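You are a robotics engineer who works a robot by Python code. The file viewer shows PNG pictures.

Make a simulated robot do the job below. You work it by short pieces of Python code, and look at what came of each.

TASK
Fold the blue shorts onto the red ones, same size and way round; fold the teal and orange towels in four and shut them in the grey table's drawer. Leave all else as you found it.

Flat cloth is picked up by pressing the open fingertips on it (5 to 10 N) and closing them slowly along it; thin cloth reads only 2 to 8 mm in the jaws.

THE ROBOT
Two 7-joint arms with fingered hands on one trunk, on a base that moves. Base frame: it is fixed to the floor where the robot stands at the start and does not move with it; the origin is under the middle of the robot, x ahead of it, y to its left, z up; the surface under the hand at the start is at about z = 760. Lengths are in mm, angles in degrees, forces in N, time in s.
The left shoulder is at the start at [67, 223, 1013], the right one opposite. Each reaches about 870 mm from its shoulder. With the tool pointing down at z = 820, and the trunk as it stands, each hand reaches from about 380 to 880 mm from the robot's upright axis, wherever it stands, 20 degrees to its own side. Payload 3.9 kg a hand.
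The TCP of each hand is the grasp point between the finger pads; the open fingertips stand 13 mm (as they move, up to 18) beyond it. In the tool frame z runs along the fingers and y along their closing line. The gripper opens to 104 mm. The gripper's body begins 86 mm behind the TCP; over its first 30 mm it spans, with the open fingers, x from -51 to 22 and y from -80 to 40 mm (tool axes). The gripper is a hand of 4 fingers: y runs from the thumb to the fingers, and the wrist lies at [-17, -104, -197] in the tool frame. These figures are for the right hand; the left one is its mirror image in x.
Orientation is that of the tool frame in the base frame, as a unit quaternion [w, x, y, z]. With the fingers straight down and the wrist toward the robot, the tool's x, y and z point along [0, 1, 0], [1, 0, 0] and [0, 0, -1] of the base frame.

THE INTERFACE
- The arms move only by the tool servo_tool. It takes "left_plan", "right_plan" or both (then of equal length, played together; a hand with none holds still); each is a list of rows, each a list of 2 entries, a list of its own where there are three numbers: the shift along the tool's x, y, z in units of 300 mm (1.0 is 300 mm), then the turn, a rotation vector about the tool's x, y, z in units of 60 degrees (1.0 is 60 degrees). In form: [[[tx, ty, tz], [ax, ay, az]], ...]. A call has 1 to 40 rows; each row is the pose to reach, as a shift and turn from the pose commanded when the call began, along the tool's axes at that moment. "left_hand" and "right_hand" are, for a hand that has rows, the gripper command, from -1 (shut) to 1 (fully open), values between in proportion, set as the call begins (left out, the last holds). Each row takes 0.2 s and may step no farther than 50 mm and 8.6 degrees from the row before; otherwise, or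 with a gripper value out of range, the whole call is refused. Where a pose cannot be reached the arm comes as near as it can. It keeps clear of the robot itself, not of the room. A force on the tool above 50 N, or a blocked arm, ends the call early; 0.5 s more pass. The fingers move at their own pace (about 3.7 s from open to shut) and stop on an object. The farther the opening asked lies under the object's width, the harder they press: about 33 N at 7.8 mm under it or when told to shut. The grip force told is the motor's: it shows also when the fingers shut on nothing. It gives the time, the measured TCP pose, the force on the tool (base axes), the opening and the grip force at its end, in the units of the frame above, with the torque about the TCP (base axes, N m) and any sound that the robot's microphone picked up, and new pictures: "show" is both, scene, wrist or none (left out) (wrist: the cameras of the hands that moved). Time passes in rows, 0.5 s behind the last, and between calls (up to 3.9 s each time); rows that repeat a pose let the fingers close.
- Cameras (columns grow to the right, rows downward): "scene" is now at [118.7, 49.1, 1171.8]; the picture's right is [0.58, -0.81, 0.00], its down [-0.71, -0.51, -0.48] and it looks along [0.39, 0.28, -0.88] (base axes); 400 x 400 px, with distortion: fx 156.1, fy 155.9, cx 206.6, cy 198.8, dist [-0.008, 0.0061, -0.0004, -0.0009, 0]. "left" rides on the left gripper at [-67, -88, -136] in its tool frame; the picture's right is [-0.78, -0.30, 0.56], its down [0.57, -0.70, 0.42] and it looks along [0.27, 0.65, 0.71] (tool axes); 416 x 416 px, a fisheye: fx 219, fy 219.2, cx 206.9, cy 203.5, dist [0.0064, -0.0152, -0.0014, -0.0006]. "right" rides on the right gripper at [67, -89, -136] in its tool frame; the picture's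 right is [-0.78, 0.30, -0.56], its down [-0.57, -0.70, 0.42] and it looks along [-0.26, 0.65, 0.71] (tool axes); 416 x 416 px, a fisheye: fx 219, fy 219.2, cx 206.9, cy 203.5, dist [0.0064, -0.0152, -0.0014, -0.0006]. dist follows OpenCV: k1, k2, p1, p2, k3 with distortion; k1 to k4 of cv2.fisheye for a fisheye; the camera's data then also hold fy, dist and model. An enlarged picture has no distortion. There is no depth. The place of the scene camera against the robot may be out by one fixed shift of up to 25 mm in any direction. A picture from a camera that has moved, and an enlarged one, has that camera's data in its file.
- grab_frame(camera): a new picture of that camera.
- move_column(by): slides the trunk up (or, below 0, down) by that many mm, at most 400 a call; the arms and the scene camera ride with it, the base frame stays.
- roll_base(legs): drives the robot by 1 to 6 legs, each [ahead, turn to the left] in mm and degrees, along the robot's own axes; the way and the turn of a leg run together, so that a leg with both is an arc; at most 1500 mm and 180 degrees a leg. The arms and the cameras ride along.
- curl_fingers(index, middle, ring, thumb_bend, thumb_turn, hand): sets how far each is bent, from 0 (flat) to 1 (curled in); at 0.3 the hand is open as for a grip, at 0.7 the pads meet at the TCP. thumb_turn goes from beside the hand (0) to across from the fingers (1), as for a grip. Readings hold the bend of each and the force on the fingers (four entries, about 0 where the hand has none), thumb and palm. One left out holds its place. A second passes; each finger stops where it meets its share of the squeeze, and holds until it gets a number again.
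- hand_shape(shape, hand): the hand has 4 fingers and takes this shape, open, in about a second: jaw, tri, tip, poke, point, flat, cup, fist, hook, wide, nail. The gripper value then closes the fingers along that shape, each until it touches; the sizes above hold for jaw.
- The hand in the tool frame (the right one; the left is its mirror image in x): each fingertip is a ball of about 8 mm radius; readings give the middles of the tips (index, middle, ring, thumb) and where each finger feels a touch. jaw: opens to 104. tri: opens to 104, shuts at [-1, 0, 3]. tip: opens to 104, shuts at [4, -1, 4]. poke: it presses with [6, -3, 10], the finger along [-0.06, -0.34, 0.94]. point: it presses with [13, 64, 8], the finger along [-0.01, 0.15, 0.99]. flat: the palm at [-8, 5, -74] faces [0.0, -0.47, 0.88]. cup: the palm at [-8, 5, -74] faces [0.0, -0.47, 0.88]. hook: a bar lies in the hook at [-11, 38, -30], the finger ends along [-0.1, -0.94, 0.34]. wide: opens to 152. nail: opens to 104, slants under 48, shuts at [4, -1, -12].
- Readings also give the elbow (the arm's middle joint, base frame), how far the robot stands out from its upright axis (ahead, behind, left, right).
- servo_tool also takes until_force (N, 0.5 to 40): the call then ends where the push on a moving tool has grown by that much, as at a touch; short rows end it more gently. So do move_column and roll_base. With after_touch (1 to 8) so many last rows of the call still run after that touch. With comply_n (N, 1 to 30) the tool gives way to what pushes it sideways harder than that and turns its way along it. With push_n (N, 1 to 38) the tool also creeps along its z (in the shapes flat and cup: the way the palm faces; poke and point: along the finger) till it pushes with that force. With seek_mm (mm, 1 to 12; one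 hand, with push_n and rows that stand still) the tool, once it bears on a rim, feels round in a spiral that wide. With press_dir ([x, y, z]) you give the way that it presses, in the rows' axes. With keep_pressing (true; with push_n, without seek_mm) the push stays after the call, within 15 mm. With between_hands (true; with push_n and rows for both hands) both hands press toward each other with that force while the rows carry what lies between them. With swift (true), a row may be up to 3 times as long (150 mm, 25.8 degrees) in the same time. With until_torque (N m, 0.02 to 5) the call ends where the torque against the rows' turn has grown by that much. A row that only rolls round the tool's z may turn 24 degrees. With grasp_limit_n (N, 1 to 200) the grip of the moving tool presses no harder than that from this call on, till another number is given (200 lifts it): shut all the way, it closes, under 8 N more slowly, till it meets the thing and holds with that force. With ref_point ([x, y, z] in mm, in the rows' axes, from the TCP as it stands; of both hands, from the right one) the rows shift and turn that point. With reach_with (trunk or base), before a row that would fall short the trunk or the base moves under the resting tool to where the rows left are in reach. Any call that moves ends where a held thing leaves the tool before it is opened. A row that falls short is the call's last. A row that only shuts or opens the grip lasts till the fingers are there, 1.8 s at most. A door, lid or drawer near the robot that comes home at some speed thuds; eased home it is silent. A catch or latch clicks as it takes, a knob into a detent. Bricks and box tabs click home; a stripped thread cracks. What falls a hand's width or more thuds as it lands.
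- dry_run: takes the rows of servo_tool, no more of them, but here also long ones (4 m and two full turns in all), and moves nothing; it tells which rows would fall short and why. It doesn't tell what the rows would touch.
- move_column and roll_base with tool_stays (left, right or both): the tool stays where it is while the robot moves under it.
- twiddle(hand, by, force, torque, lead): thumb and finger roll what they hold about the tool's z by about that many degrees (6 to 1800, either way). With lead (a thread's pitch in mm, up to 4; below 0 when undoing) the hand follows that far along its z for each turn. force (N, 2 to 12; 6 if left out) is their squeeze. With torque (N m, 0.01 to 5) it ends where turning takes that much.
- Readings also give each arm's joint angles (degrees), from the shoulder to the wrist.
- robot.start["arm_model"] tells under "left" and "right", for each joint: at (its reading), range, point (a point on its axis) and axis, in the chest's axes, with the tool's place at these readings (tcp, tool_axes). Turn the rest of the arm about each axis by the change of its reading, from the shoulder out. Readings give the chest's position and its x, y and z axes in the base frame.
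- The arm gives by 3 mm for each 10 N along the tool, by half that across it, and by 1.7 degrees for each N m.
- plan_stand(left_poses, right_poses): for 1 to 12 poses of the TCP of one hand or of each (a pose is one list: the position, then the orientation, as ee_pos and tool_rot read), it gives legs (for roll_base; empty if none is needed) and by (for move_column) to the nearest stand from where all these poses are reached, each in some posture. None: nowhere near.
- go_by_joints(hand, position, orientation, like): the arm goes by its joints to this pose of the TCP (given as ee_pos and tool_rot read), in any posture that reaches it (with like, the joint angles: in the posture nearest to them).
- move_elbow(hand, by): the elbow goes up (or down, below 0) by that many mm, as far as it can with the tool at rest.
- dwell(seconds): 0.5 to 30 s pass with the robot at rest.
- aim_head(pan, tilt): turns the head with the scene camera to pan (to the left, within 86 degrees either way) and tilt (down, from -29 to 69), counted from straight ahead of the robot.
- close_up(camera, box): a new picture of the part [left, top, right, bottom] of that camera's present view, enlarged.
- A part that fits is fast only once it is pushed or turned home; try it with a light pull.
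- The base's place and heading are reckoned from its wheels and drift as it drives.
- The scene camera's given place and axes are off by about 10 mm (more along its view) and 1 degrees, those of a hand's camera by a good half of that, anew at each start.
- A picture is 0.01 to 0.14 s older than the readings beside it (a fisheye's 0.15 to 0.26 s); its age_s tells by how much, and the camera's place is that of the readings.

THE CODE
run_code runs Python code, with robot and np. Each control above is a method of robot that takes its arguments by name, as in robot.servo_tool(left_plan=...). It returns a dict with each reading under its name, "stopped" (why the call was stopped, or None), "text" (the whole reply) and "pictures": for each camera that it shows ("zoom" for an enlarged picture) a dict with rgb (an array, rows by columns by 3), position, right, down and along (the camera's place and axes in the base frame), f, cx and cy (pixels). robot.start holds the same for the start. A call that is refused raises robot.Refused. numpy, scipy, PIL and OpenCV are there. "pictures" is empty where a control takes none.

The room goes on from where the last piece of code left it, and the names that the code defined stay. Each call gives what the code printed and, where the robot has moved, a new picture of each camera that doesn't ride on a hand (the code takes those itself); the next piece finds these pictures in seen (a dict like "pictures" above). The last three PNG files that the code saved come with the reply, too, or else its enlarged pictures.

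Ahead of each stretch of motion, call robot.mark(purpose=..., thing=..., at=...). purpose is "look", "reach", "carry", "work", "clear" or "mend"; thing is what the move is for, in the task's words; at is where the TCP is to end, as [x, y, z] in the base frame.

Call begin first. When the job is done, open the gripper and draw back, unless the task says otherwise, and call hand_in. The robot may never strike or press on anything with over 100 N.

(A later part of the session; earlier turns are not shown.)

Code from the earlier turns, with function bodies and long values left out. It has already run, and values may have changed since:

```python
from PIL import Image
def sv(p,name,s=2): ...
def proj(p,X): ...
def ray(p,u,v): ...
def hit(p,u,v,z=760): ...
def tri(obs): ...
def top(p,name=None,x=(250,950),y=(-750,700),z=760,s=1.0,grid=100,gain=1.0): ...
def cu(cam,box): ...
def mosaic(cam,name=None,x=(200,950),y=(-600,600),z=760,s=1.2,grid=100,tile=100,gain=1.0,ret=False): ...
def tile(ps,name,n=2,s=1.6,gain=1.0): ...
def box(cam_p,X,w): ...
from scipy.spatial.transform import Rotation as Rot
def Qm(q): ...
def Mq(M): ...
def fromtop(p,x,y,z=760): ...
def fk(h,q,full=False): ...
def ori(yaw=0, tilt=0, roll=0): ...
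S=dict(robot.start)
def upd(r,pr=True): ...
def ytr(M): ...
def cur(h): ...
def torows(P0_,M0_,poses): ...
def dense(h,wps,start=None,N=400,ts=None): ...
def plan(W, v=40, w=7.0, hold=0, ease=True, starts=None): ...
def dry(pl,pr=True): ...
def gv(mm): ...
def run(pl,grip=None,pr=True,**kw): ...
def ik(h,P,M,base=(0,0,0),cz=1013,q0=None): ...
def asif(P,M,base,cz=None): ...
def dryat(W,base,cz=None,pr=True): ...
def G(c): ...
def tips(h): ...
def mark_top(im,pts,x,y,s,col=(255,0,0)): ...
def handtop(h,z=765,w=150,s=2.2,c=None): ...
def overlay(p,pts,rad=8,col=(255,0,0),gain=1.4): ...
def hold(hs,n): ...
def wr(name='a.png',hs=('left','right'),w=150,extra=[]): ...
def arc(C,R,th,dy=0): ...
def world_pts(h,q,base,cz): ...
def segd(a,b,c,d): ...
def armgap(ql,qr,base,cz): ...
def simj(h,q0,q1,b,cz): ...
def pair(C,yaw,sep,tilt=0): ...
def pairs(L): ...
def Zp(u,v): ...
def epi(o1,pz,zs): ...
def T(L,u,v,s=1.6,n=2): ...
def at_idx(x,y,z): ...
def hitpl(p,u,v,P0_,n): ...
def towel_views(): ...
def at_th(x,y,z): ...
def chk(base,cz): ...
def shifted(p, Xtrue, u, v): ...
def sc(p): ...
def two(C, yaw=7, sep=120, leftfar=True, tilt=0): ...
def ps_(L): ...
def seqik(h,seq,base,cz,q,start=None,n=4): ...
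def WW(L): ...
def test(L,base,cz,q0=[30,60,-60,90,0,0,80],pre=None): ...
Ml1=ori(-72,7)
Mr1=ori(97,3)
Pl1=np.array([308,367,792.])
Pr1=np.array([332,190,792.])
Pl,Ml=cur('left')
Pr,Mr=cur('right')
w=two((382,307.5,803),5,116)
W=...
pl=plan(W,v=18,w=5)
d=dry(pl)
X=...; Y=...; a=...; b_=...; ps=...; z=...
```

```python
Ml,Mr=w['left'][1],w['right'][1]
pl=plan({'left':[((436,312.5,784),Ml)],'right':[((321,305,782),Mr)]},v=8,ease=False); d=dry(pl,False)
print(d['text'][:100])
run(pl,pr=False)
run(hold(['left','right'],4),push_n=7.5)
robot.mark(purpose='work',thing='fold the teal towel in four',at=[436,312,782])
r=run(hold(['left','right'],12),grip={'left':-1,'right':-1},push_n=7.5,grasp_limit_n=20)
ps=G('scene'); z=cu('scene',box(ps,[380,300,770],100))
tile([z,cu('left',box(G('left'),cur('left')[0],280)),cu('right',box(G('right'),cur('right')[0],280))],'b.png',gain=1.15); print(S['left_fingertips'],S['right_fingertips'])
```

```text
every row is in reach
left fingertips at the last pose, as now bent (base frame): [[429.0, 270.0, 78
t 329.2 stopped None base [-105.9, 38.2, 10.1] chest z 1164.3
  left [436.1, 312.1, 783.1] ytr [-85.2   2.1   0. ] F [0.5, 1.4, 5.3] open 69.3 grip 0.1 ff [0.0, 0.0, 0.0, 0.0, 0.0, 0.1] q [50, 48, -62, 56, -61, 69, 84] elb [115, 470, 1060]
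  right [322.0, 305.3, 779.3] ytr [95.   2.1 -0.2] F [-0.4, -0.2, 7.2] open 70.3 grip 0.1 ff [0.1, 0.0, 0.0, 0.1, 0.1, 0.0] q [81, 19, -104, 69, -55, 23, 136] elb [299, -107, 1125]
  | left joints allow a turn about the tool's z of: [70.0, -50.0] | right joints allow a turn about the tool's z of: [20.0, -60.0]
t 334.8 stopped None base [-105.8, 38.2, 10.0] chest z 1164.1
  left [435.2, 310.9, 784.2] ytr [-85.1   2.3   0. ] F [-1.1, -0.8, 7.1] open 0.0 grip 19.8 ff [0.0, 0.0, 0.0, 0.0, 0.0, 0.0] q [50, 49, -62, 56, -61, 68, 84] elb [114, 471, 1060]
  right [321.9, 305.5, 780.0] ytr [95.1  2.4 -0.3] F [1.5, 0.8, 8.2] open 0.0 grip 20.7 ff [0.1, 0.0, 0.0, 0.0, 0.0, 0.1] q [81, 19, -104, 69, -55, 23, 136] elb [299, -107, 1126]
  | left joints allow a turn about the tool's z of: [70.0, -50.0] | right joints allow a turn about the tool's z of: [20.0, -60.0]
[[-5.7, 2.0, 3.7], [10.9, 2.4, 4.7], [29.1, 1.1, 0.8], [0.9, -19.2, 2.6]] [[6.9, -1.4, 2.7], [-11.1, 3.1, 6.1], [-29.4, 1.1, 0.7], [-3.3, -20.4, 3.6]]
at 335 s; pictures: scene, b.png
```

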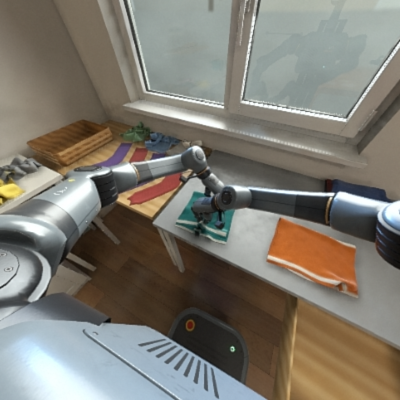

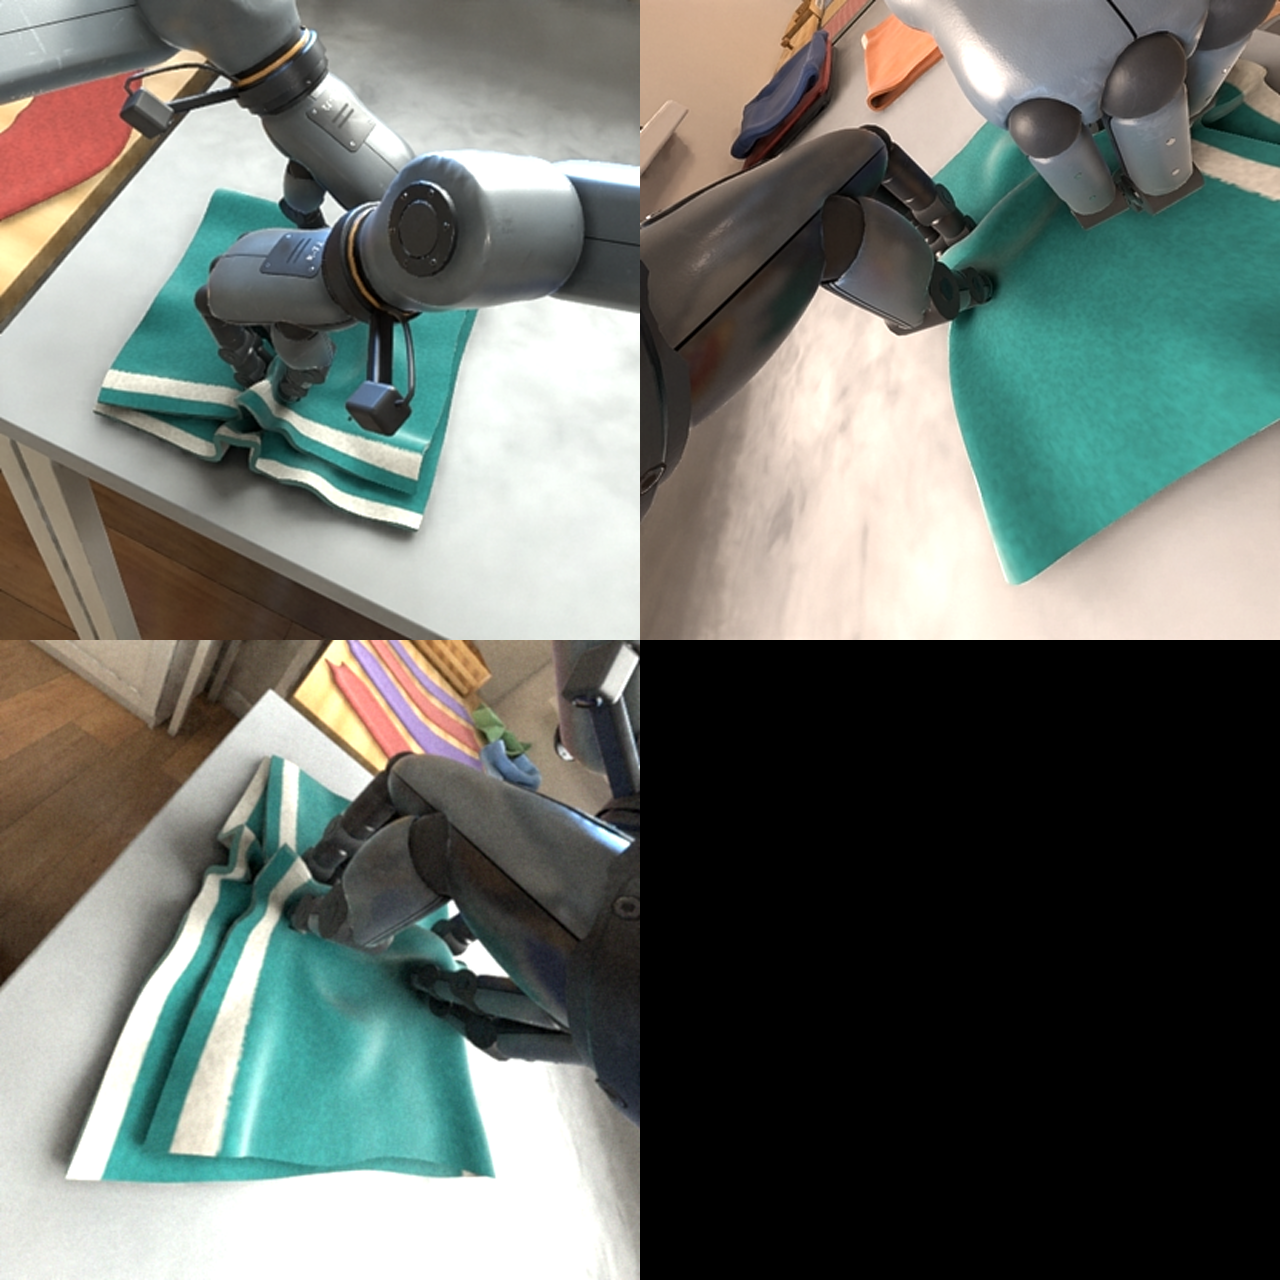

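```python
Pl,Ml=cur('left');Pr,Mr=cur('right')
robot.mark(purpose='carry',thing='the teal towel',at=[436,310,850])
pl=plan({'left':[(Pl+[1,-2,68],Ml)],'right':[(Pr+[-1,2,71],Mr)]},v=11); d=dry(pl,False); print(d['text'][:60])
run(pl)
ps=G('scene'); z=cu('scene',box(ps,[360,300,800],100))
tile([z,cu('left',box(G('left'),cur('left')[0],300)),cu('right',box(G('right'),cur('right')[0],300))],'b.png',gain=1.15)
```

```text
every row is in reach
left fingertips at the last pose, as n
t 336.9 stopped None base [-105.9, 38.2, 10.0] chest z 1164.0
  left [436.9, 309.9, 847.6] ytr [-85.2   2.4  -0.2] F [-1.1, -0.2, -0.3] open 0.0 grip 19.9 ff [0.0, 0.0, 0.1, 0.0, 0.1, 0.1] q [54, 54, -61, 63, -61, 72, 91] elb [111, 487, 1088]
  right [321.5, 307.3, 846.4] ytr [95.   2.3 -0.1] F [1.3, 0.6, -0.5] open 0.0 grip 20.1 ff [0.0, 0.1, 0.0, 0.1, 0.1, 0.1] q [90, 23, -103, 76, -54, 25, 142] elb [306, -115, 1177]
  | left joints allow a turn about the tool's z of: [160.0, -50.0] | right joints allow a turn about the tool's z of: [30.0, -70.0]
at 337 s; pictures: scene, b.png
```

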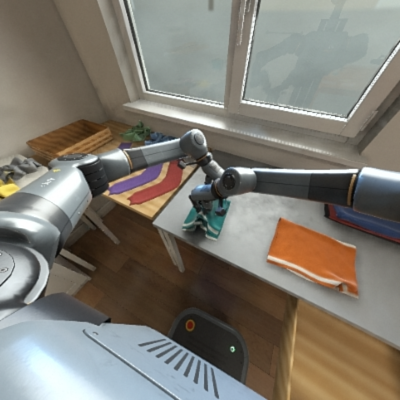

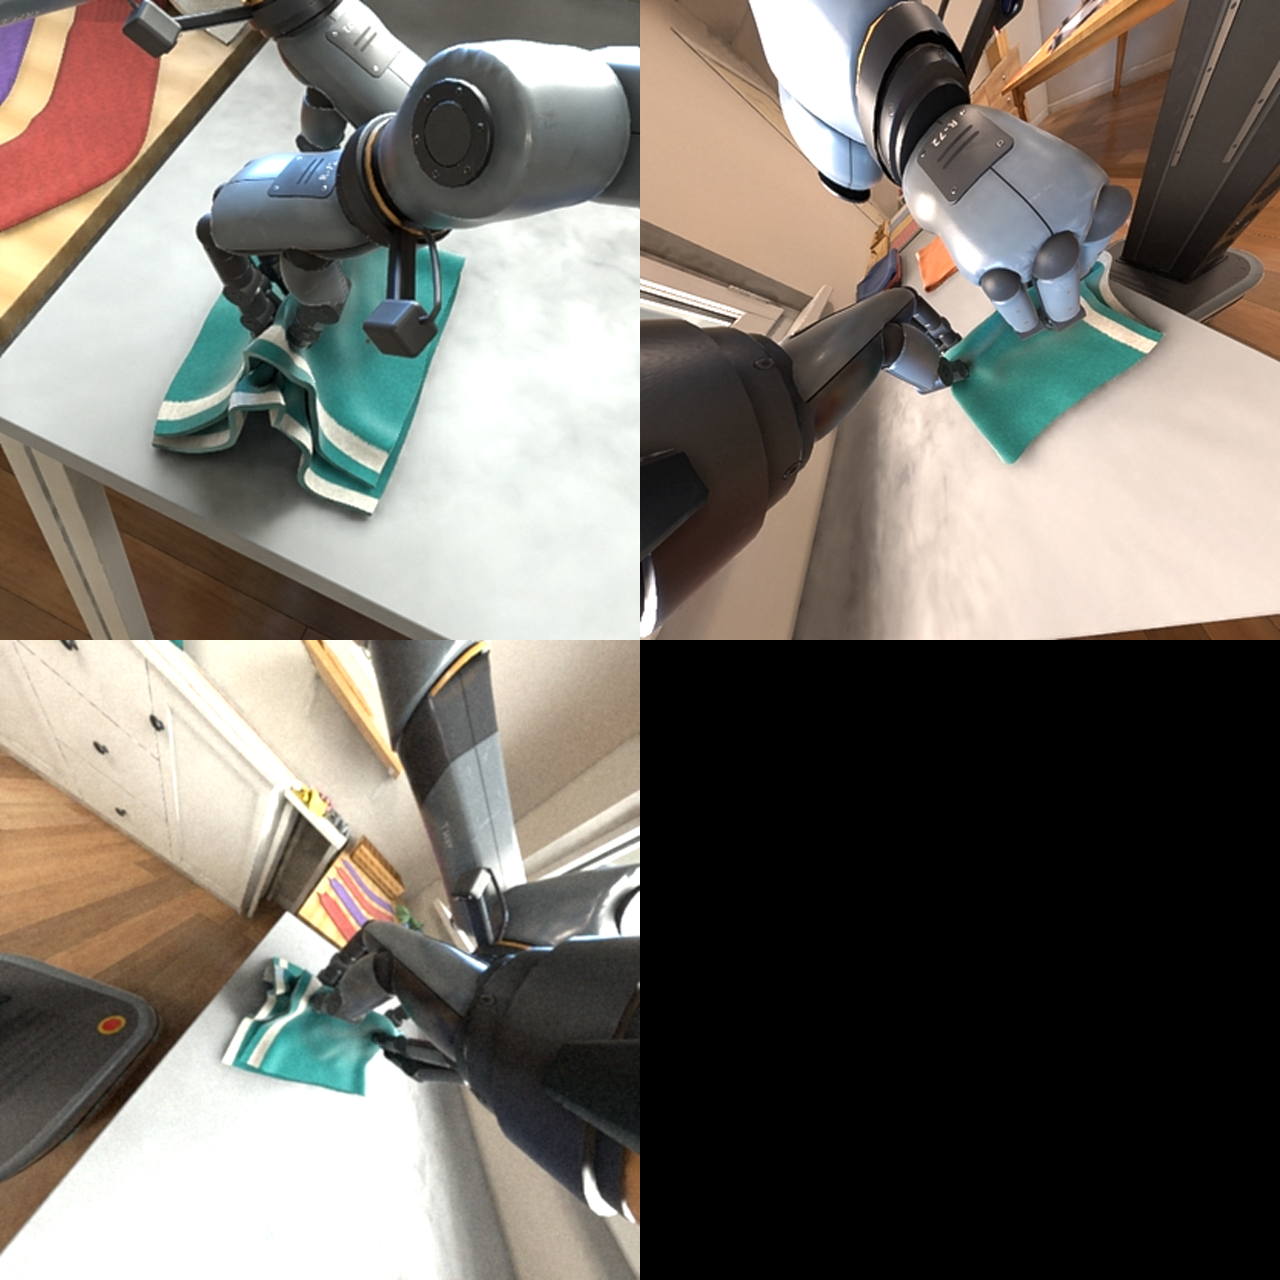

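```python
Pl,Ml=cur('left');Pr,Mr=cur('right'); SEP=float(np.linalg.norm(Pl-Pr)); print(SEP, np.degrees(np.arctan2(*(Pl-Pr)[1::-1])))
def tw(C,yaw,tilt=0,sep=None,dy=0):
    w=two(C,yaw,sep or SEP,True,tilt); n=np.array([-np.sin(np.radians(yaw)),np.cos(np.radians(yaw)),0])
    return {'left':(w['left'][0]-n*dy,w['left'][1]),'right':(w['right'][0]+n*dy,w['right'][1])}
def viab(w,base): return {h:asif(*w[h],base) for h in w}
b0=S['robot x, y, heading']
for hd in (-25,-32,-40):
    b=(b0[0],b0[1],hd)
    L=[tw((378,290,915),6,dy=4)]+[viab(x,b) for x in [tw((165,-150,905),4.5,dy=4),tw((162,-160,775),4.5,dy=4),tw((165,-215,735),4.5,-8,dy=4),tw((168,-260,668),4.5,-17,dy=4),tw((168,-290,700),4.5,-17),tw((168,-290,850),4.5),tw((455,-115,860),7),tw((455,-115,780),7),tw((455,-115,920),7),tw((185,-455,900),4.5),tw((185,-455,775),4.5),tw((177,-355,668),4.5,17)]]
    d=dry(WW(L),False); print(hd,[l for l in d['text'].split('\n') if 'fingertips at' not in l])
    for h in('left','right'): print('   ',h,seqik(h,WW(L)[h],b0,1164,S[h+'_joint angles'],cur(h)))
```

```text
115.43552312871456 1.290674419995679
-25 ['every row is in reach']
    left [([58, 58, -59, 71, -61, 73, 100], 0.0), ([133, 41, -145, 128, -38, -14, 163], 0.1), ([111, 26, -145, 116, -32, -27, 153], 0.0), ([109, 13, -142, 99, -22, -15, 154], 0.0), ([100, -3, -145, 73, -23, 4, 164], 0.0), ([104, -3, -143, 72, -22, 8, 164], 0.0), ([122, 17, -135, 101, -28, -9, 166], 0.0), ([84, 61, -111, 81, -31, 26, 118], 0.0), ([73, 55, -107, 73, -29, 23, 110], 0.0), ([92, 65, -112, 84, -33, 31, 123], 0.0), ([114, 0, -125, 58, -24, 18, 165], 0.0), ([95, -10, -131, 42, -24, 14, 157], 0.0), ([74, 7, -125, 61, -55, -19, 160], 0.0)]
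    right [([96, 31, -101, 85, -53, 29, 145], 0.0), ([79, 83, -101, 133, -56, 45, 100], 0.0), ([66, 71, -107, 119, -62, 35, 90], 0.0), ([52, 74, -101, 107, -46, 44, 63], 0.0), ([42, 65, -97, 84, -32, 57, 42], 0.0), ([44, 70, -96, 86, -32, 62, 43], 0.0), ([61, 93, -93, 116, -50, 58, 72], 0.0), ([79, 29, -92, 60, -43, 65, 86], 0.0), ([72, 23, -94, 50, -43, 63, 79], 0.0), ([84, 33, -90, 64, -42, 68, 90], 0.0), ([66, 94, -92, 90, -41, 81, 54], 0.0), ([56, 82, -96, 79, -40, 71, 45], 0.0), ([56, 72, -105, 94, -65, 41, 72], 0.0)]
-32 ['every row is in reach']
    left [([58, 58, -59, 71, -61, 73, 100], 0.0), ([127, 55, -145, 128, -53, -5, 170], 22.1), ([99, 44, -140, 123, -21, -31, 126], 0.0), ([101, 27, -139, 109, -4, -22, 126], 0.0), ([99, 6, -145, 87, 13, -9, 126], 0.0), ([105, 4, -145, 87, 18, -5, 126], 0.0), ([114, 31, -133, 113, 2, -19, 127], 0.0), ([94, 70, -129, 92, -9, 19, 101], 0.0), ([79, 65, -120, 85, -6, 15, 92], 0.0), ([106, 73, -134, 94, -12, 23, 108], 0.0), ([121, 6, -136, 75, 11, 7, 140], 0.0), ([102, -2, -138, 61, 9, 1, 135], 0.0), ([65, 20, -115, 70, -47, -21, 139], 0.0)]
    right [([96, 31, -101, 85, -53, 29, 145], 0.0), ([80, 72, -98, 127, -56, 48, 101], 0.0), ([67, 62, -105, 114, -62, 39, 90], 0.0), ([55, 65, -99, 102, -48, 48, 66], 0.0), ([46, 56, -96, 78, -37, 61, 46], 0.0), ([48, 61, -95, 80, -36, 66, 46], 0.0), ([66, 81, -93, 111, -51, 61, 74], 0.0), ([81, 16, -92, 48, -41, 70, 82], 0.0), ([74, 8, -95, 35, -41, 69, 74], 0.0), ([86, 20, -90, 53, -41, 72, 87], 0.0), ([69, 82, -91, 84, -43, 84, 57], 0.0), ([60, 71, -94, 73, -44, 75, 48], 0.0), ([59, 63, -103, 88, -67, 45, 73], 0.0)]
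-40 ['right hand would fall short: row 9 (row 9: joint 3 at its end (1 is at the shoulder); short by 12.0 mm and 0.0 degrees; another posture of the arm reaches the last pose; with reach_with the robot looks for a place from which the rows are in reach)']
    left [([58, 58, -59, 71, -61, 73, 100], 0.0), ([121, 75, -145, 130, -65, 3, 170], 37.6), ([92, 57, -140, 129, -20, -35, 118], 0.0), ([95, 40, -138, 116, -1, -29, 117], 0.0), ([94, 20, -142, 96, 17, -17, 115], 0.0), ([101, 17, -143, 96, 23, -13, 116], 0.0), ([110, 43, -134, 121, 6, -25, 118], 0.0), ([97, 83, -136, 99, -5, 16, 95], 0.0), ([76, 77, -120, 93, 1, 12, 83], 0.0), ([112, 85, -145, 100, -13, 22, 106], 0.0), ([121, 16, -139, 86, 14, 1, 136], 0.0), ([101, 10, -137, 73, 10, -6, 131], 0.0), ([68, 28, -120, 78, -43, -29, 142], 0.0)]
    right [([96, 31, -101, 85, -53, 29, 145], 0.0), ([82, 61, -96, 121, -55, 51, 100], 0.0), ([70, 52, -103, 108, -61, 44, 90], 0.0), ([59, 54, -99, 95, -50, 53, 68], 0.0), ([50, 45, -96, 71, -40, 66, 48], 0.0), ([52, 50, -95, 72, -39, 71, 49], 0.0), ([70, 69, -94, 104, -52, 64, 75], 0.0), ([84, -1, -94, 29, -38, 77, 76], 0.0), ([82, -14, -145, 14, 13, 75, 62], 2.6), ([107, 3, -131, 46, 10, 71, 67], 0.0), ([108, 59, -145, 81, -11, 74, 38], 0.0), ([91, 50, -143, 70, -7, 67, 31], 0.0), ([89, 40, -145, 88, -17, 29, 45], 0.0)]
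at 337 s; pictures: scene
```

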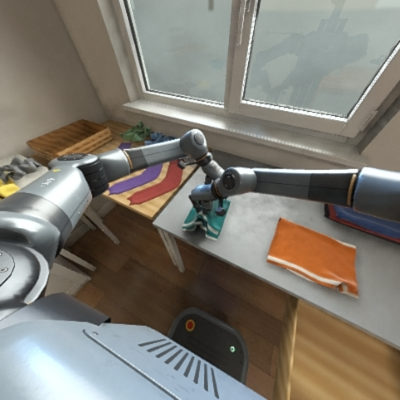

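```python
b=(b0[0],b0[1],-28)
end=viab(tw((172,-185,905),4.5,dy=8),b)
L=[tw((378,303,905),5,dy=7),tw((335,180,915),22,dy=8),end]
pl=plan(WW(L),v=24,w=4.5); d=dry(pl,False); print(len(pl['left']),d['text'][:200])
if 'every row' in d['text']:
    robot.mark(purpose='carry',thing="the teal towel to the grey table's drawer",at=[229,-188,905])
    r=run(pl)
    if not r['stopped']:
        r=upd(robot.roll_base(legs=[[0,-28-b0[2]]]))
        r=upd(robot.aim_head(pan=-5,tilt=64),False)
    ps=G('scene'); z=cu('scene',box(ps,[160,-250,750],190))
    tile([z,G('left'),G('right'),ps],'b.png',gain=1.15,s=1.8)
```

```text
18 every row is in reach
left fingertips at the last pose, as now bent (base frame): [[296.0, 60.0, 900.0], [310.0, 71.0, 899.0], [322.0, 85.0, 903.0], [288.0, 80.0, 900.0]]
right fingertips at the last 
t 341.1 stopped None base [-105.9, 38.2, 10.1] chest z 1163.6
  left [299.4, 65.4, 903.3] ytr [-47.    2.    0.4] F [-1.8, -1.3, -0.4] open 0.0 grip 19.9 ff [0.0, 0.1, 0.0, 0.1, 0.1, 0.0] q [20, 21, -26, 122, -141, 87, 173] elb [35, 372, 915]
  right [201.7, 0.4, 905.5] ytr [132.3   1.9   0. ] F [1.8, 2.2, 0.0] open 0.0 grip 20.1 ff [0.0, 0.0, 0.1, 0.1, 0.0, 0.0] q [77, 82, -97, 128, -54, 51, 95] elb [206, -382, 1216]
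  | left joints allow a turn about the tool's z of: [170.0, -10.0] | right joints allow a turn about the tool's z of: [50.0, -80.0]
t 343.9 stopped None base [-109.5, 34.7, -28.5] chest z 1163.7
  left [229.2, -194.5, 903.5] ytr [-86.1   2.1   0.3] F [-0.5, 0.1, -0.5] open 0.0 grip 19.7 ff [0.0, 0.1, 0.0, 0.0, 0.1, 0.0] q [20, 21, -26, 122, -140, 86, 172] elb [214, 209, 915]
  right [111.8, -185.5, 905.3] ytr [93.9  1.8  0.2] F [0.9, 0.3, -0.3] open 0.0 grip 19.7 ff [0.0, 0.0, 0.0, 0.0, 0.0, 0.0] q [77, 82, -97, 128, -54, 51, 95] elb [-123, -487, 1216]
at 346 s; pictures: scene, b.png
```

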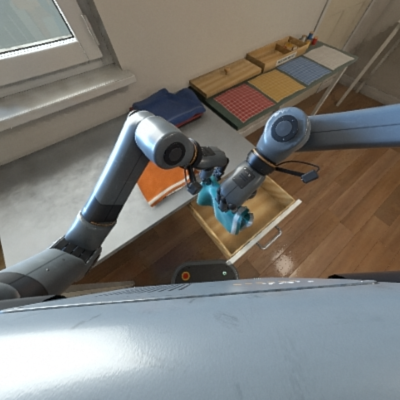

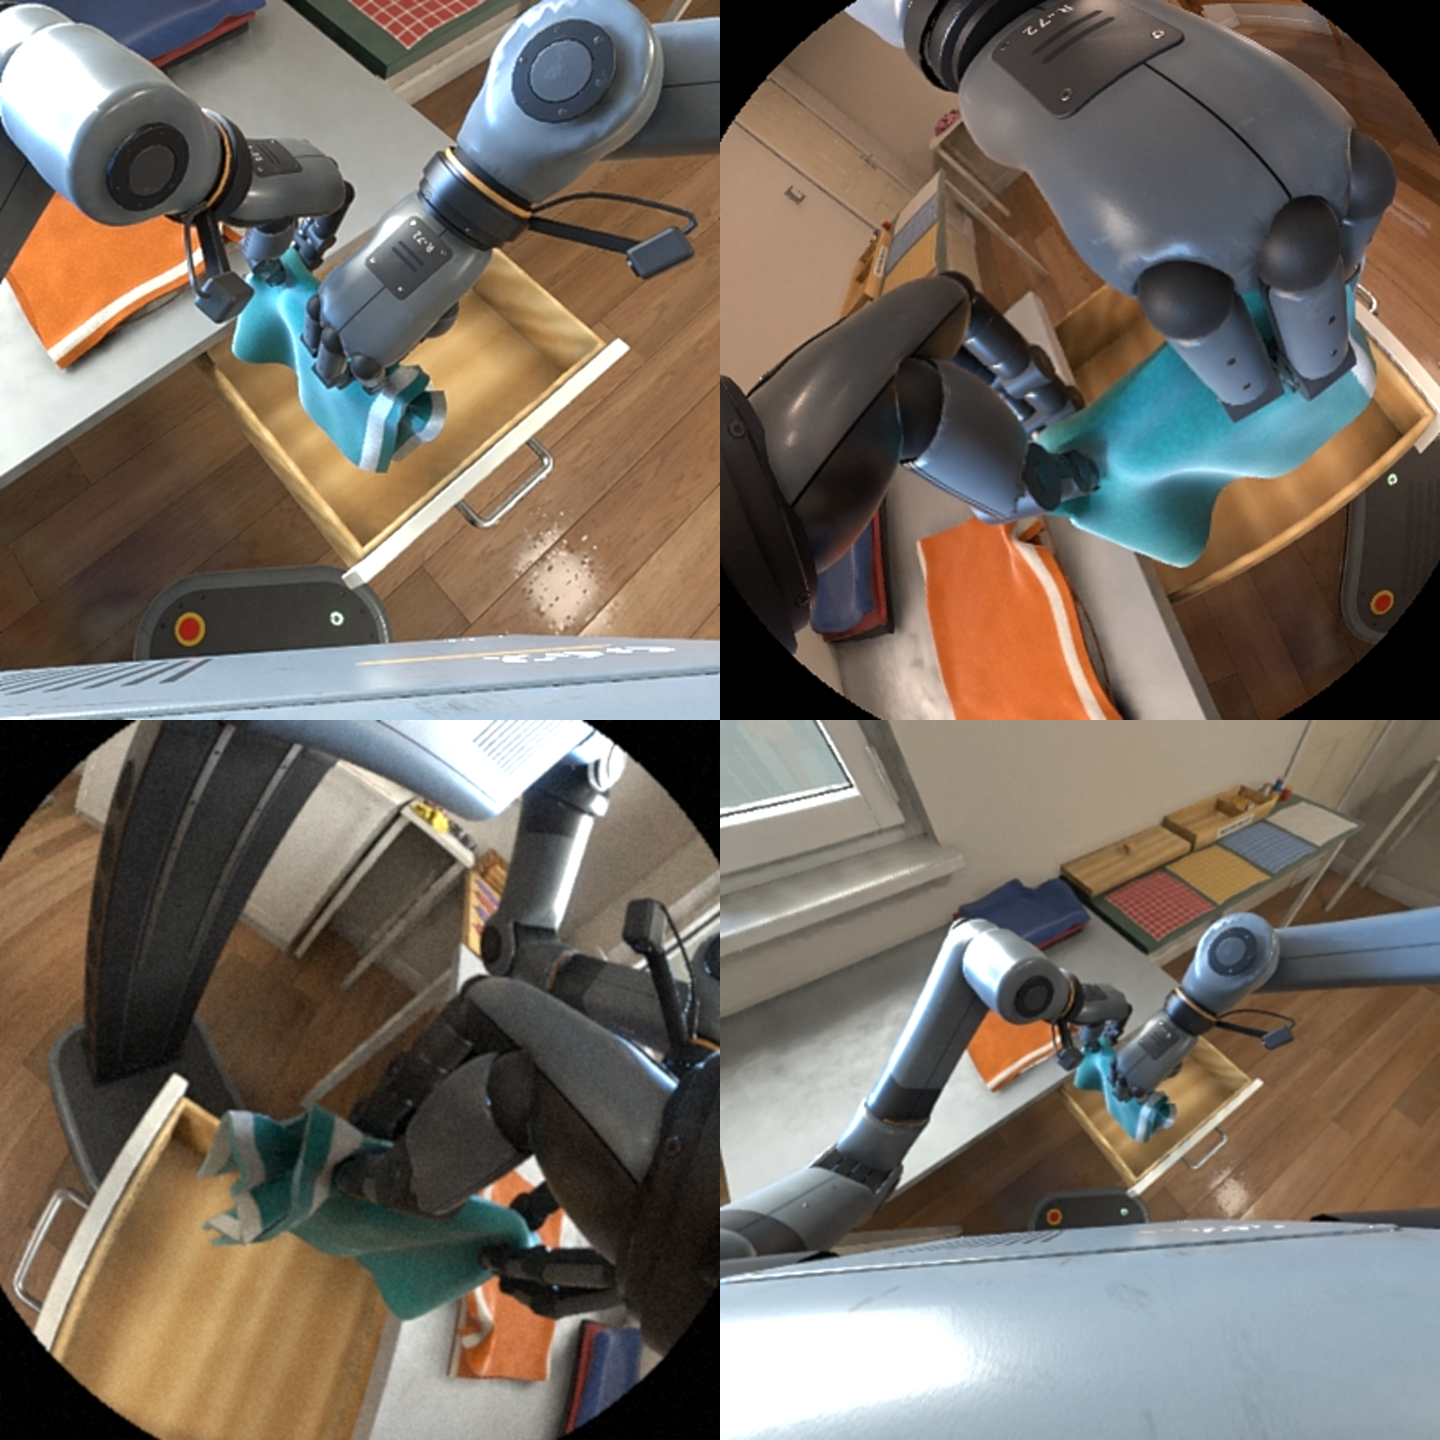

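```python
ps=G('scene'); pr_=G('right'); pl_=G('left')
K=[cu('scene',box(ps,[140,-230,740],125)),cu('right',box(pr_,[130,-230,740],250)),cu('left',box(pl_,[170,-180,760],250)),cu('scene',box(ps,[150,-190,830],70))]
K2=[overlay(k,np.vstack([tips('left'),tips('right')]),gain=1.25) for k in K]
tile(K2,'b.png',s=2.0)
```

```text
at 346 s; pictures: b.png
```

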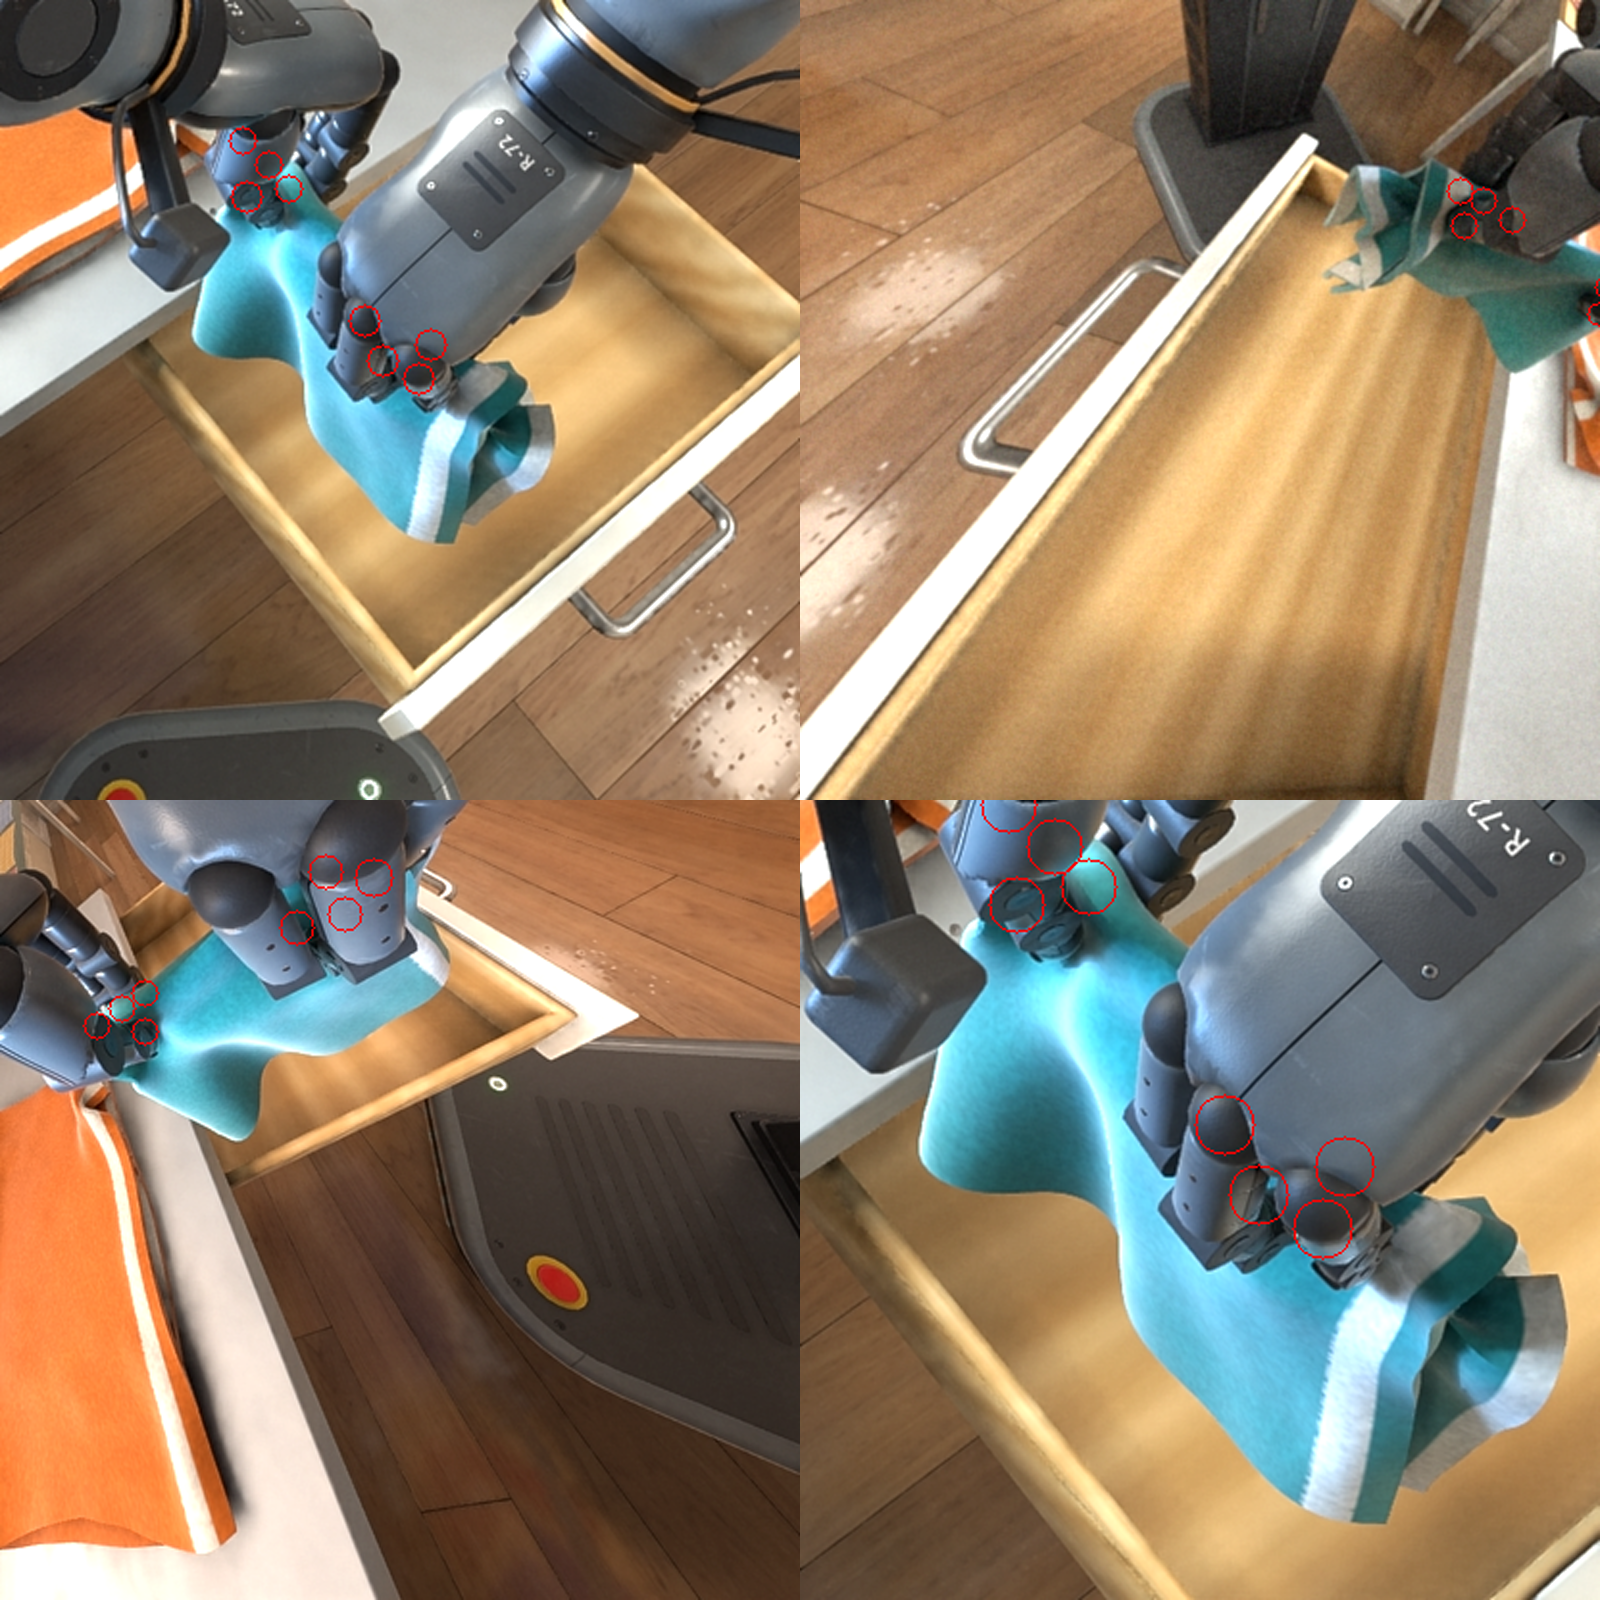

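```python
TK=lambda u,v:T(K,u,v,2.0)
print('inner FL',tri([TK(415,680),TK(1312,160),TK(572,1016)]),tri([TK(1312,160),TK(572,1016)]))
for nm,a in dict(s=(415,680),r=(1312,160),l=(572,1016)).items(): print(nm,hit(*TK(*a),725))
print('edge s',[np.round(hit(*TK(*a),762)) for a in[(0,418),(190,285)]],'r',[np.round(hit(*TK(*a),762)) for a in[(1453,798),(1510,380)]],'l',[np.round(hit(*TK(*a),762)) for a in[(192,1122),(368,1598)]])
print('left wall inner top s',[np.round(hit(*TK(*a),725)) for a in[(150,340),(290,520)]],'l',[np.round(hit(*TK(*a),725)) for a in[(228,1170),(400,1090)]])
print('front wall inner top r',[np.round(hit(*TK(*a),725)) for a in[(845,798),(1100,440)]])
print('floor FL r',[np.round(hit(*TK(1297,193),z)) for z in(640,650,660)],'l',[np.round(hit(*TK(512,1032),z)) for z in(640,650,660)])
print('floor FR s',[np.round(hit(*TK(758,368),z)) for z in(640,650,660)],'top',hit(*T([z],606,345,1.8),725) if False else '')
print('towel left near',tri([TK(1385,1522),TK(1355,168)]),'left far',tri([TK(245,1138),TK(193,340)]))
for zz in (780,795): print(zz,'right near',hit(*TK(1328,290),zz),'right far',hit(*TK(1510,372),zz),'left far',hit(*TK(245,1138),zz),'left near',hit(*TK(1355,168),zz))
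```

```text
inner FL (array([  13.2, -138.9,  710.4]), [10.24310770121369, 5.867727992903831, 7.071250270316065]) (array([  19.3, -137.4,  714.7]), [3.489179120798428, 3.4891791207984633])
s [   3.8 -140.6  725. ]
r [  17.3 -140.   725. ]
l [  26.9 -137.8  725. ]
edge s [array([256., -18., 762.]), array([ 270., -159.,  762.])] r [array([ 298., -401.,  762.]), array([ 281., -222.,  762.])] l [array([ 283., -155.,  762.]), array([268.,  33., 762.])]
left wall inner top s [array([ 267., -124.,  725.]), array([ 118., -133.,  725.])] l [array([ 281., -119.,  725.]), array([ 134., -131.,  725.])]
front wall inner top r [array([  53., -437.,  725.]), array([  39., -343.,  725.])]
floor FL r [array([  22., -144.,  640.]), array([  23., -148.,  650.]), array([  23., -151.,  660.])] l [array([  29., -150.,  640.]), array([  33., -149.,  650.]), array([  36., -148.,  660.])]
floor FR s [array([  37., -501.,  640.]), array([  37., -494.,  650.]), array([  36., -487.,  660.])] top 
towel left near (array([  48.6, -175.6,  830. ]), [4.840869067012314, 4.840869067012327]) left far (array([ 237.7, -135.4,  768.8]), [5.590878226435652, 5.590878226435606])
780 right near [  92.4 -237.1  780. ] right far [ 264.4 -220.6  780. ] left far [ 238.4 -130.7  780. ] left near [  54.1 -149.   780. ]
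795 right near [  90.  -239.8  795. ] right far [ 252.1 -224.3  795. ] left far [ 233.6 -129.3  795. ] left near [  53.9 -156.8  795. ]
at 346 s; pictures: none, as the robot has not moved
```

```python
def dw(y,z,tl=0,tr=None,dx=0,dy=8,sep=None):
    # pose pair in the drawer; tl>0: left fingers point to -y ; tr>0: right fingers point to +y
    C=(161+dx+(-150-y)*0.075,y,z); w=tw(C,4.5,0,sep,dy)
    tr=-tl if tr is None else tr
    return {'left':(w['left'][0],ori(-85.5,2+tl)),'right':(w['right'][0],ori(94.5,2+tr))}
LA=[dw(-196,840),dw(-198,785,-6),dw(-222,760,-10),dw(-262,748,-13),dw(-305,728,-15,12)]
LB=[dw(-345,703,-16,10),dw(-385,684,-17,7),dw(-417,676,-17,5)]
pl=plan(WW(LA+LB),v=14,w=3); d=dry(pl); print(len(pl['left']))
```

```text
left hand would fall short: row 26, 27, 28 (row 26: the arm would meet the robot's body; short by 10.0 mm and 0.0 degrees; the last pose is in reach with the trunk moved by -50.0 mm; with reach_with the robot looks for a place from which the rows are in reach)
left fingertips at the last pose, as now bent (base frame): [[232.0, -422.0, 672.0], [250.0, -421.0, 671.0], [268.0, -418.0, 675.0], [240.0, -402.0, 678.0]]
right fingertips at the last pose, as now bent (base frame): [[116.0, -415.0, 673.0], [133.0, -408.0, 670.0], [152.0, -410.0, 676.0], [127.0, -432.0, 671.0]]
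28
at 346 s; pictures: scene
```

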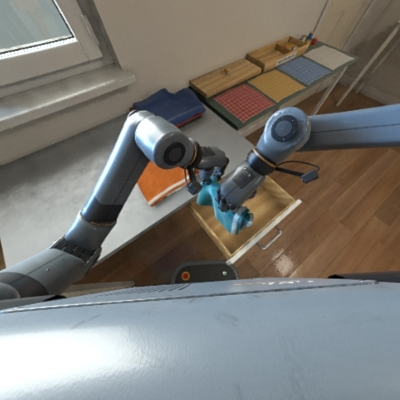

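```python
for tl in (-12,-8,-4):
    LA=[dw(-196,840),dw(-198,785,-6),dw(-222,760,-10),dw(-262,748,-13),dw(-305,728,-14,12)]
    LB=[dw(-345,703,(tl-14)/2,10),dw(-385,684,tl,7),dw(-417,676,tl,5)]
    LC=[dw(-428,690,tl,5,dy=0),dw(-436,725,tl,5,dy=0),dw(-420,800,0,0,dy=0)]
    pl=plan(WW(LA+LB+LC),v=16,w=3); d=dry(pl,False); print(tl,len(pl['left']),d['text'].split('\n')[0])
b1=S['robot x, y, heading']
def elb(h,q,base,cz):
    _,_,pts,_=fk(h,q,True); return np.round(Rot.from_euler('z',base[2],degrees=True).apply(pts[3])+[base[0],base[1],cz])
for q,e in seqik('left',WW(LA+LB)['left'],b1,1164,S['left_joint angles'],cur('left')): print(q,e,elb('left',q,b1,1164))
```

```text
-12 34 left hand would fall short: row 24, 25, 26, 27 (row 24: the arm would meet the robot's body; short by 8.0 mm and 0.0 degrees; another posture of the arm reaches the last pose; with reach_with the robot looks for a place from which the rows are in reach)
-8 34 every row is in reach
-4 34 every row is in reach
[13, 21, -30, 118, -145, 78, 168] 0.0 [183. 227. 902.]
[13, 19, -34, 110, -148, 76, 167] 0.0 [176. 218. 898.]
[18, 15, -36, 101, -151, 77, 168] 0.0 [187. 186. 902.]
[24, 8, -37, 90, -153, 77, 168] 0.0 [191. 139. 910.]
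[30, 1, -37, 76, -155, 73, 167] 0.0 [192.  93. 924.]
[32, -3, -36, 65, -155, 61, 164] 0.0 [186.  72. 930.]
[35, -8, -34, 52, -154, 50, 159] 0.0 [179.  46. 941.]
[44, -15, -29, 34, -152, 42, 155] 0.0 [177.   2. 975.]
at 346 s; pictures: scene
```

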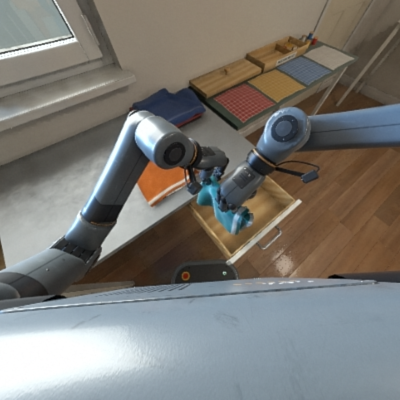

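```python
LA=[dw(-196,840),dw(-198,785,-6),dw(-222,760,-10),dw(-262,748,-12),dw(-305,728,-12,11)]
pl=plan(WW(LA),v=15,w=3); d=dry(pl,False); print(len(pl['left']),d['text'].split('\n')[0])
robot.mark(purpose='carry',thing="the teal towel into the drawer",at=[238,-420,676])
r=run(pl)
ps=G('scene'); pr_=G('right'); pl_=G('left')
K=[cu('scene',box(ps,[160,-280,690],110)),cu('right',box(pr_,[130,-260,690],280)),cu('left',box(pl_,[200,-270,690],280)),pl_]
tile(K,'b.png',s=1.8,gain=1.25)
```

```text
18 every row is in reach
t 350.0 stopped None base [-109.5, 34.7, -28.5] chest z 1163.7
  left [230.6, -308.2, 727.8] ytr [-85.6  -9.8  -0.1] F [-0.4, 0.2, -0.3] open 0.0 grip 19.6 ff [0.0, 0.1, 0.0, 0.1, 0.0, 0.0] q [31, 5, -41, 77, -151, 69, 170] elb [208, 105, 927]
  right [115.1, -301.4, 728.0] ytr [94.5 13.2  0.1] F [0.8, 0.5, 0.0] open 0.0 grip 20.2 ff [0.0, 0.0, 0.0, 0.0, 0.0, 0.1] q [50, 70, -95, 91, -39, 60, 52] elb [-123, -483, 1111]
  | left joints allow a turn about the tool's z of: [70.0, 0.0] | right joints allow a turn about the tool's z of: [180.0, -70.0]
at 350 s; pictures: scene, b.png
```

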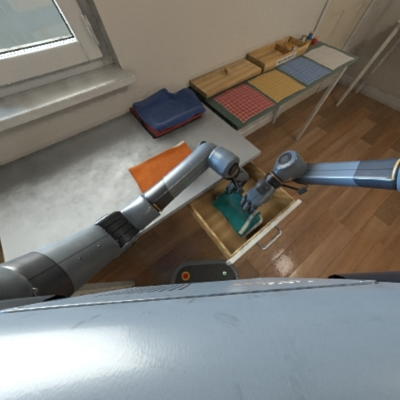

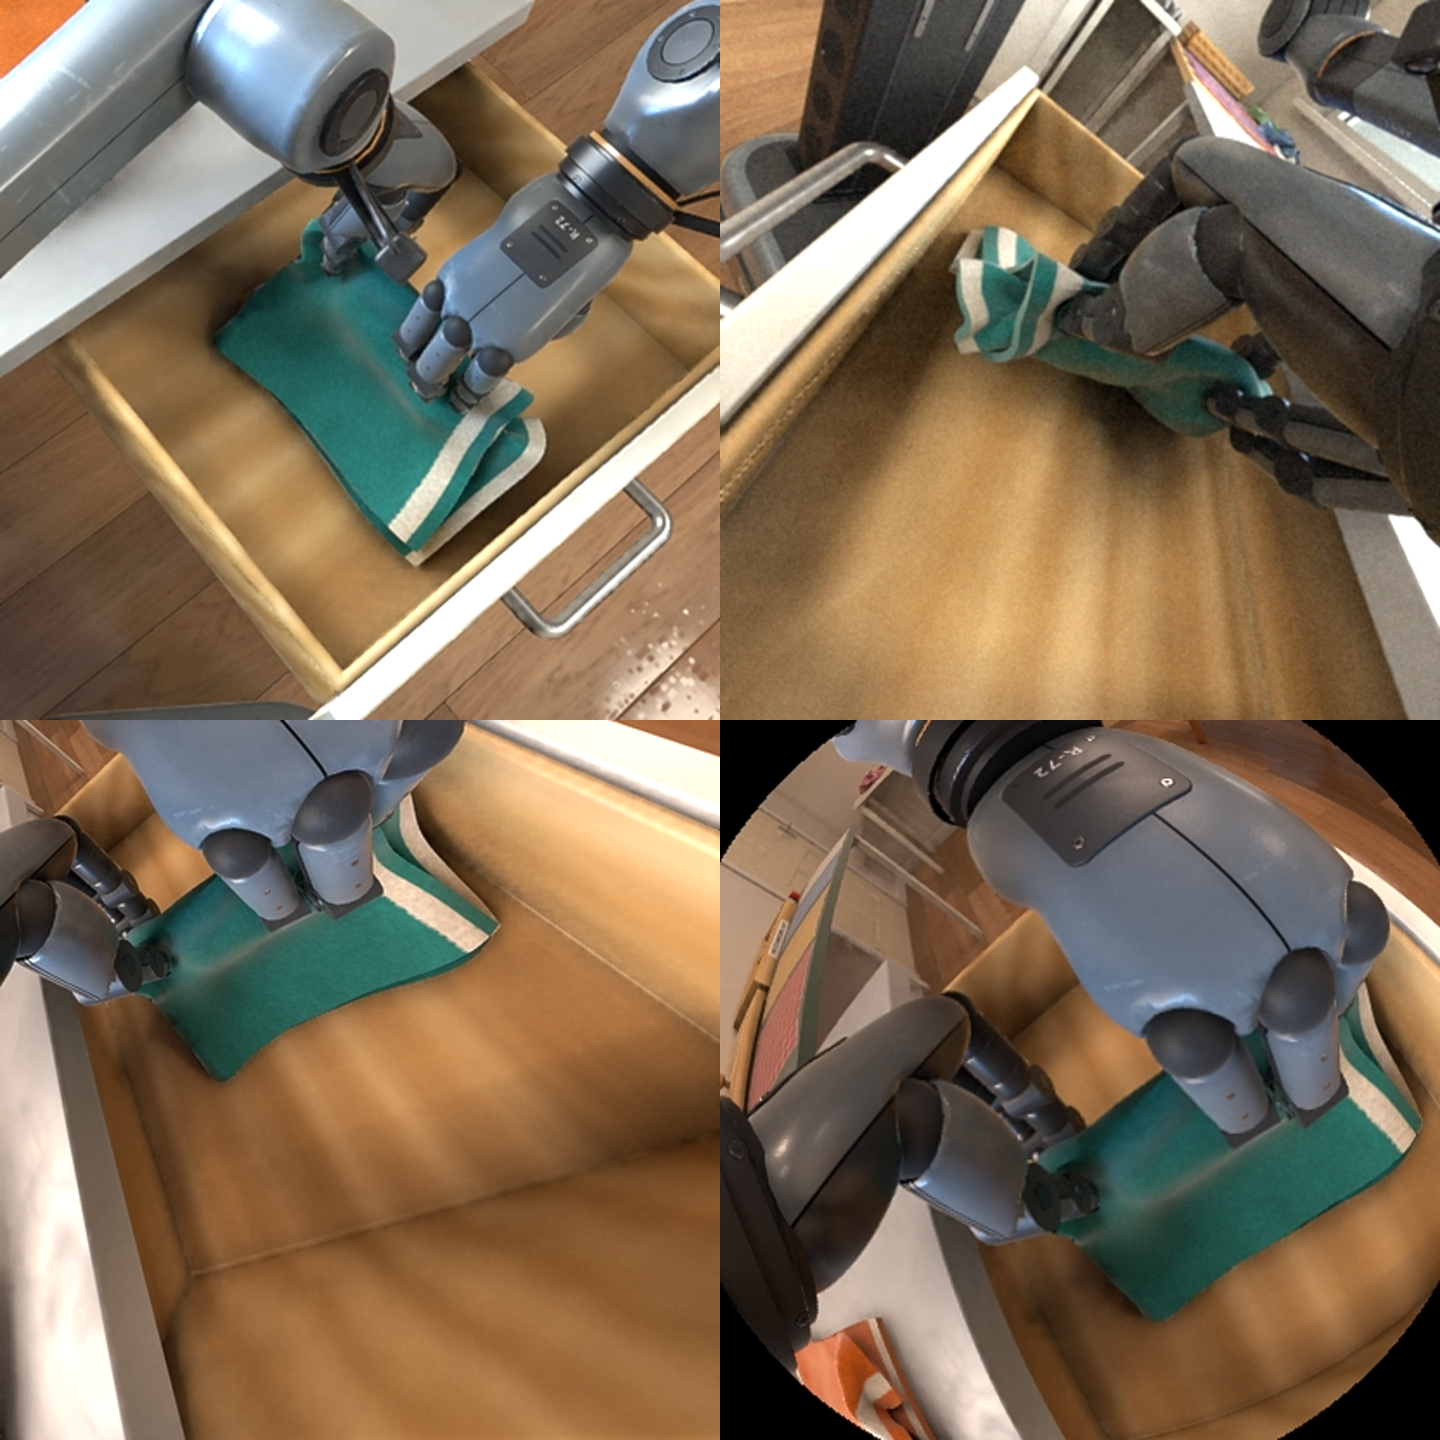

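```python
TK=lambda u,v:T(K,u,v,1.8)
# floor height: FL floor corner lies under the rim corner
for zz in (630,640,650): print(zz,'FL r',np.round(hit(*TK(992,160),zz)),'BL l',np.round(hit(*TK(190,1275),zz)),'left floor edge l',np.round(hit(*TK(718,1135),zz)),'right floor edge s',np.round(hit(*TK(690,368),zz)),'l',np.round(hit(*TK(1005,1040),zz)))
print('rim FL',tri([TK(1037,90),TK(343,672)]),[np.round(hit(*TK(1037,90),zz)) for zz in (715,725)])
print('right wall top s',[np.round(hit(*TK(*a),720)) for a in[(470,60),(718,310)]],'l',[np.round(hit(*TK(*a),720)) for a in[(950,985),(1025,910)]])
print('table edge l',[np.round(hit(*TK(*a),762)) for a in[(45,1020),(130,1438)]],'r',[np.round(hit(*TK(*a),762)) for a in[(1388,517),(1438,590)]])
print('towel ends',[np.round(hit(*TK(*a),648)) for a in[(225,1080),(498,930)]],[np.round(hit(*TK(*a),648)) for a in[(217,345),(412,566)]])
```

```text
630 FL r [  16. -119.  630.] BL l [ 338. -108.  630.] left floor edge l [  56. -138.  630.] right floor edge s [  36. -502.  630.] l [ 308. -474.  630.]
640 FL r [  18. -134.  640.] BL l [ 330. -114.  640.] left floor edge l [  60. -142.  640.] right floor edge s [  36. -495.  640.] l [ 302. -465.  640.]
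650 FL r [  20. -148.  650.] BL l [ 323. -120.  650.] left floor edge l [  64. -147.  650.] right floor edge s [  35. -488.  650.] l [ 296. -456.  650.]
rim FL (array([  12.1, -141.5,  731.1]), [4.4749159486774595, 4.474915948677466]) [array([ 11., -99., 715.]), array([  14., -125.,  725.])]
right wall top s [array([ 299., -486.,  720.]), array([  51., -486.,  720.])] l [array([ 289., -475.,  720.]), array([ 209., -488.,  720.])]
table edge l [array([ 295., -278.,  762.]), array([ 278., -154.,  762.])] r [array([ 295., -336.,  762.]), array([ 317., -355.,  762.])]
towel ends [array([ 253., -208.,  648.]), array([  64., -236.,  648.])] [array([ 236., -218.,  648.]), array([  36., -235.,  648.])]
at 350 s; pictures: none, as the robot has not moved
```

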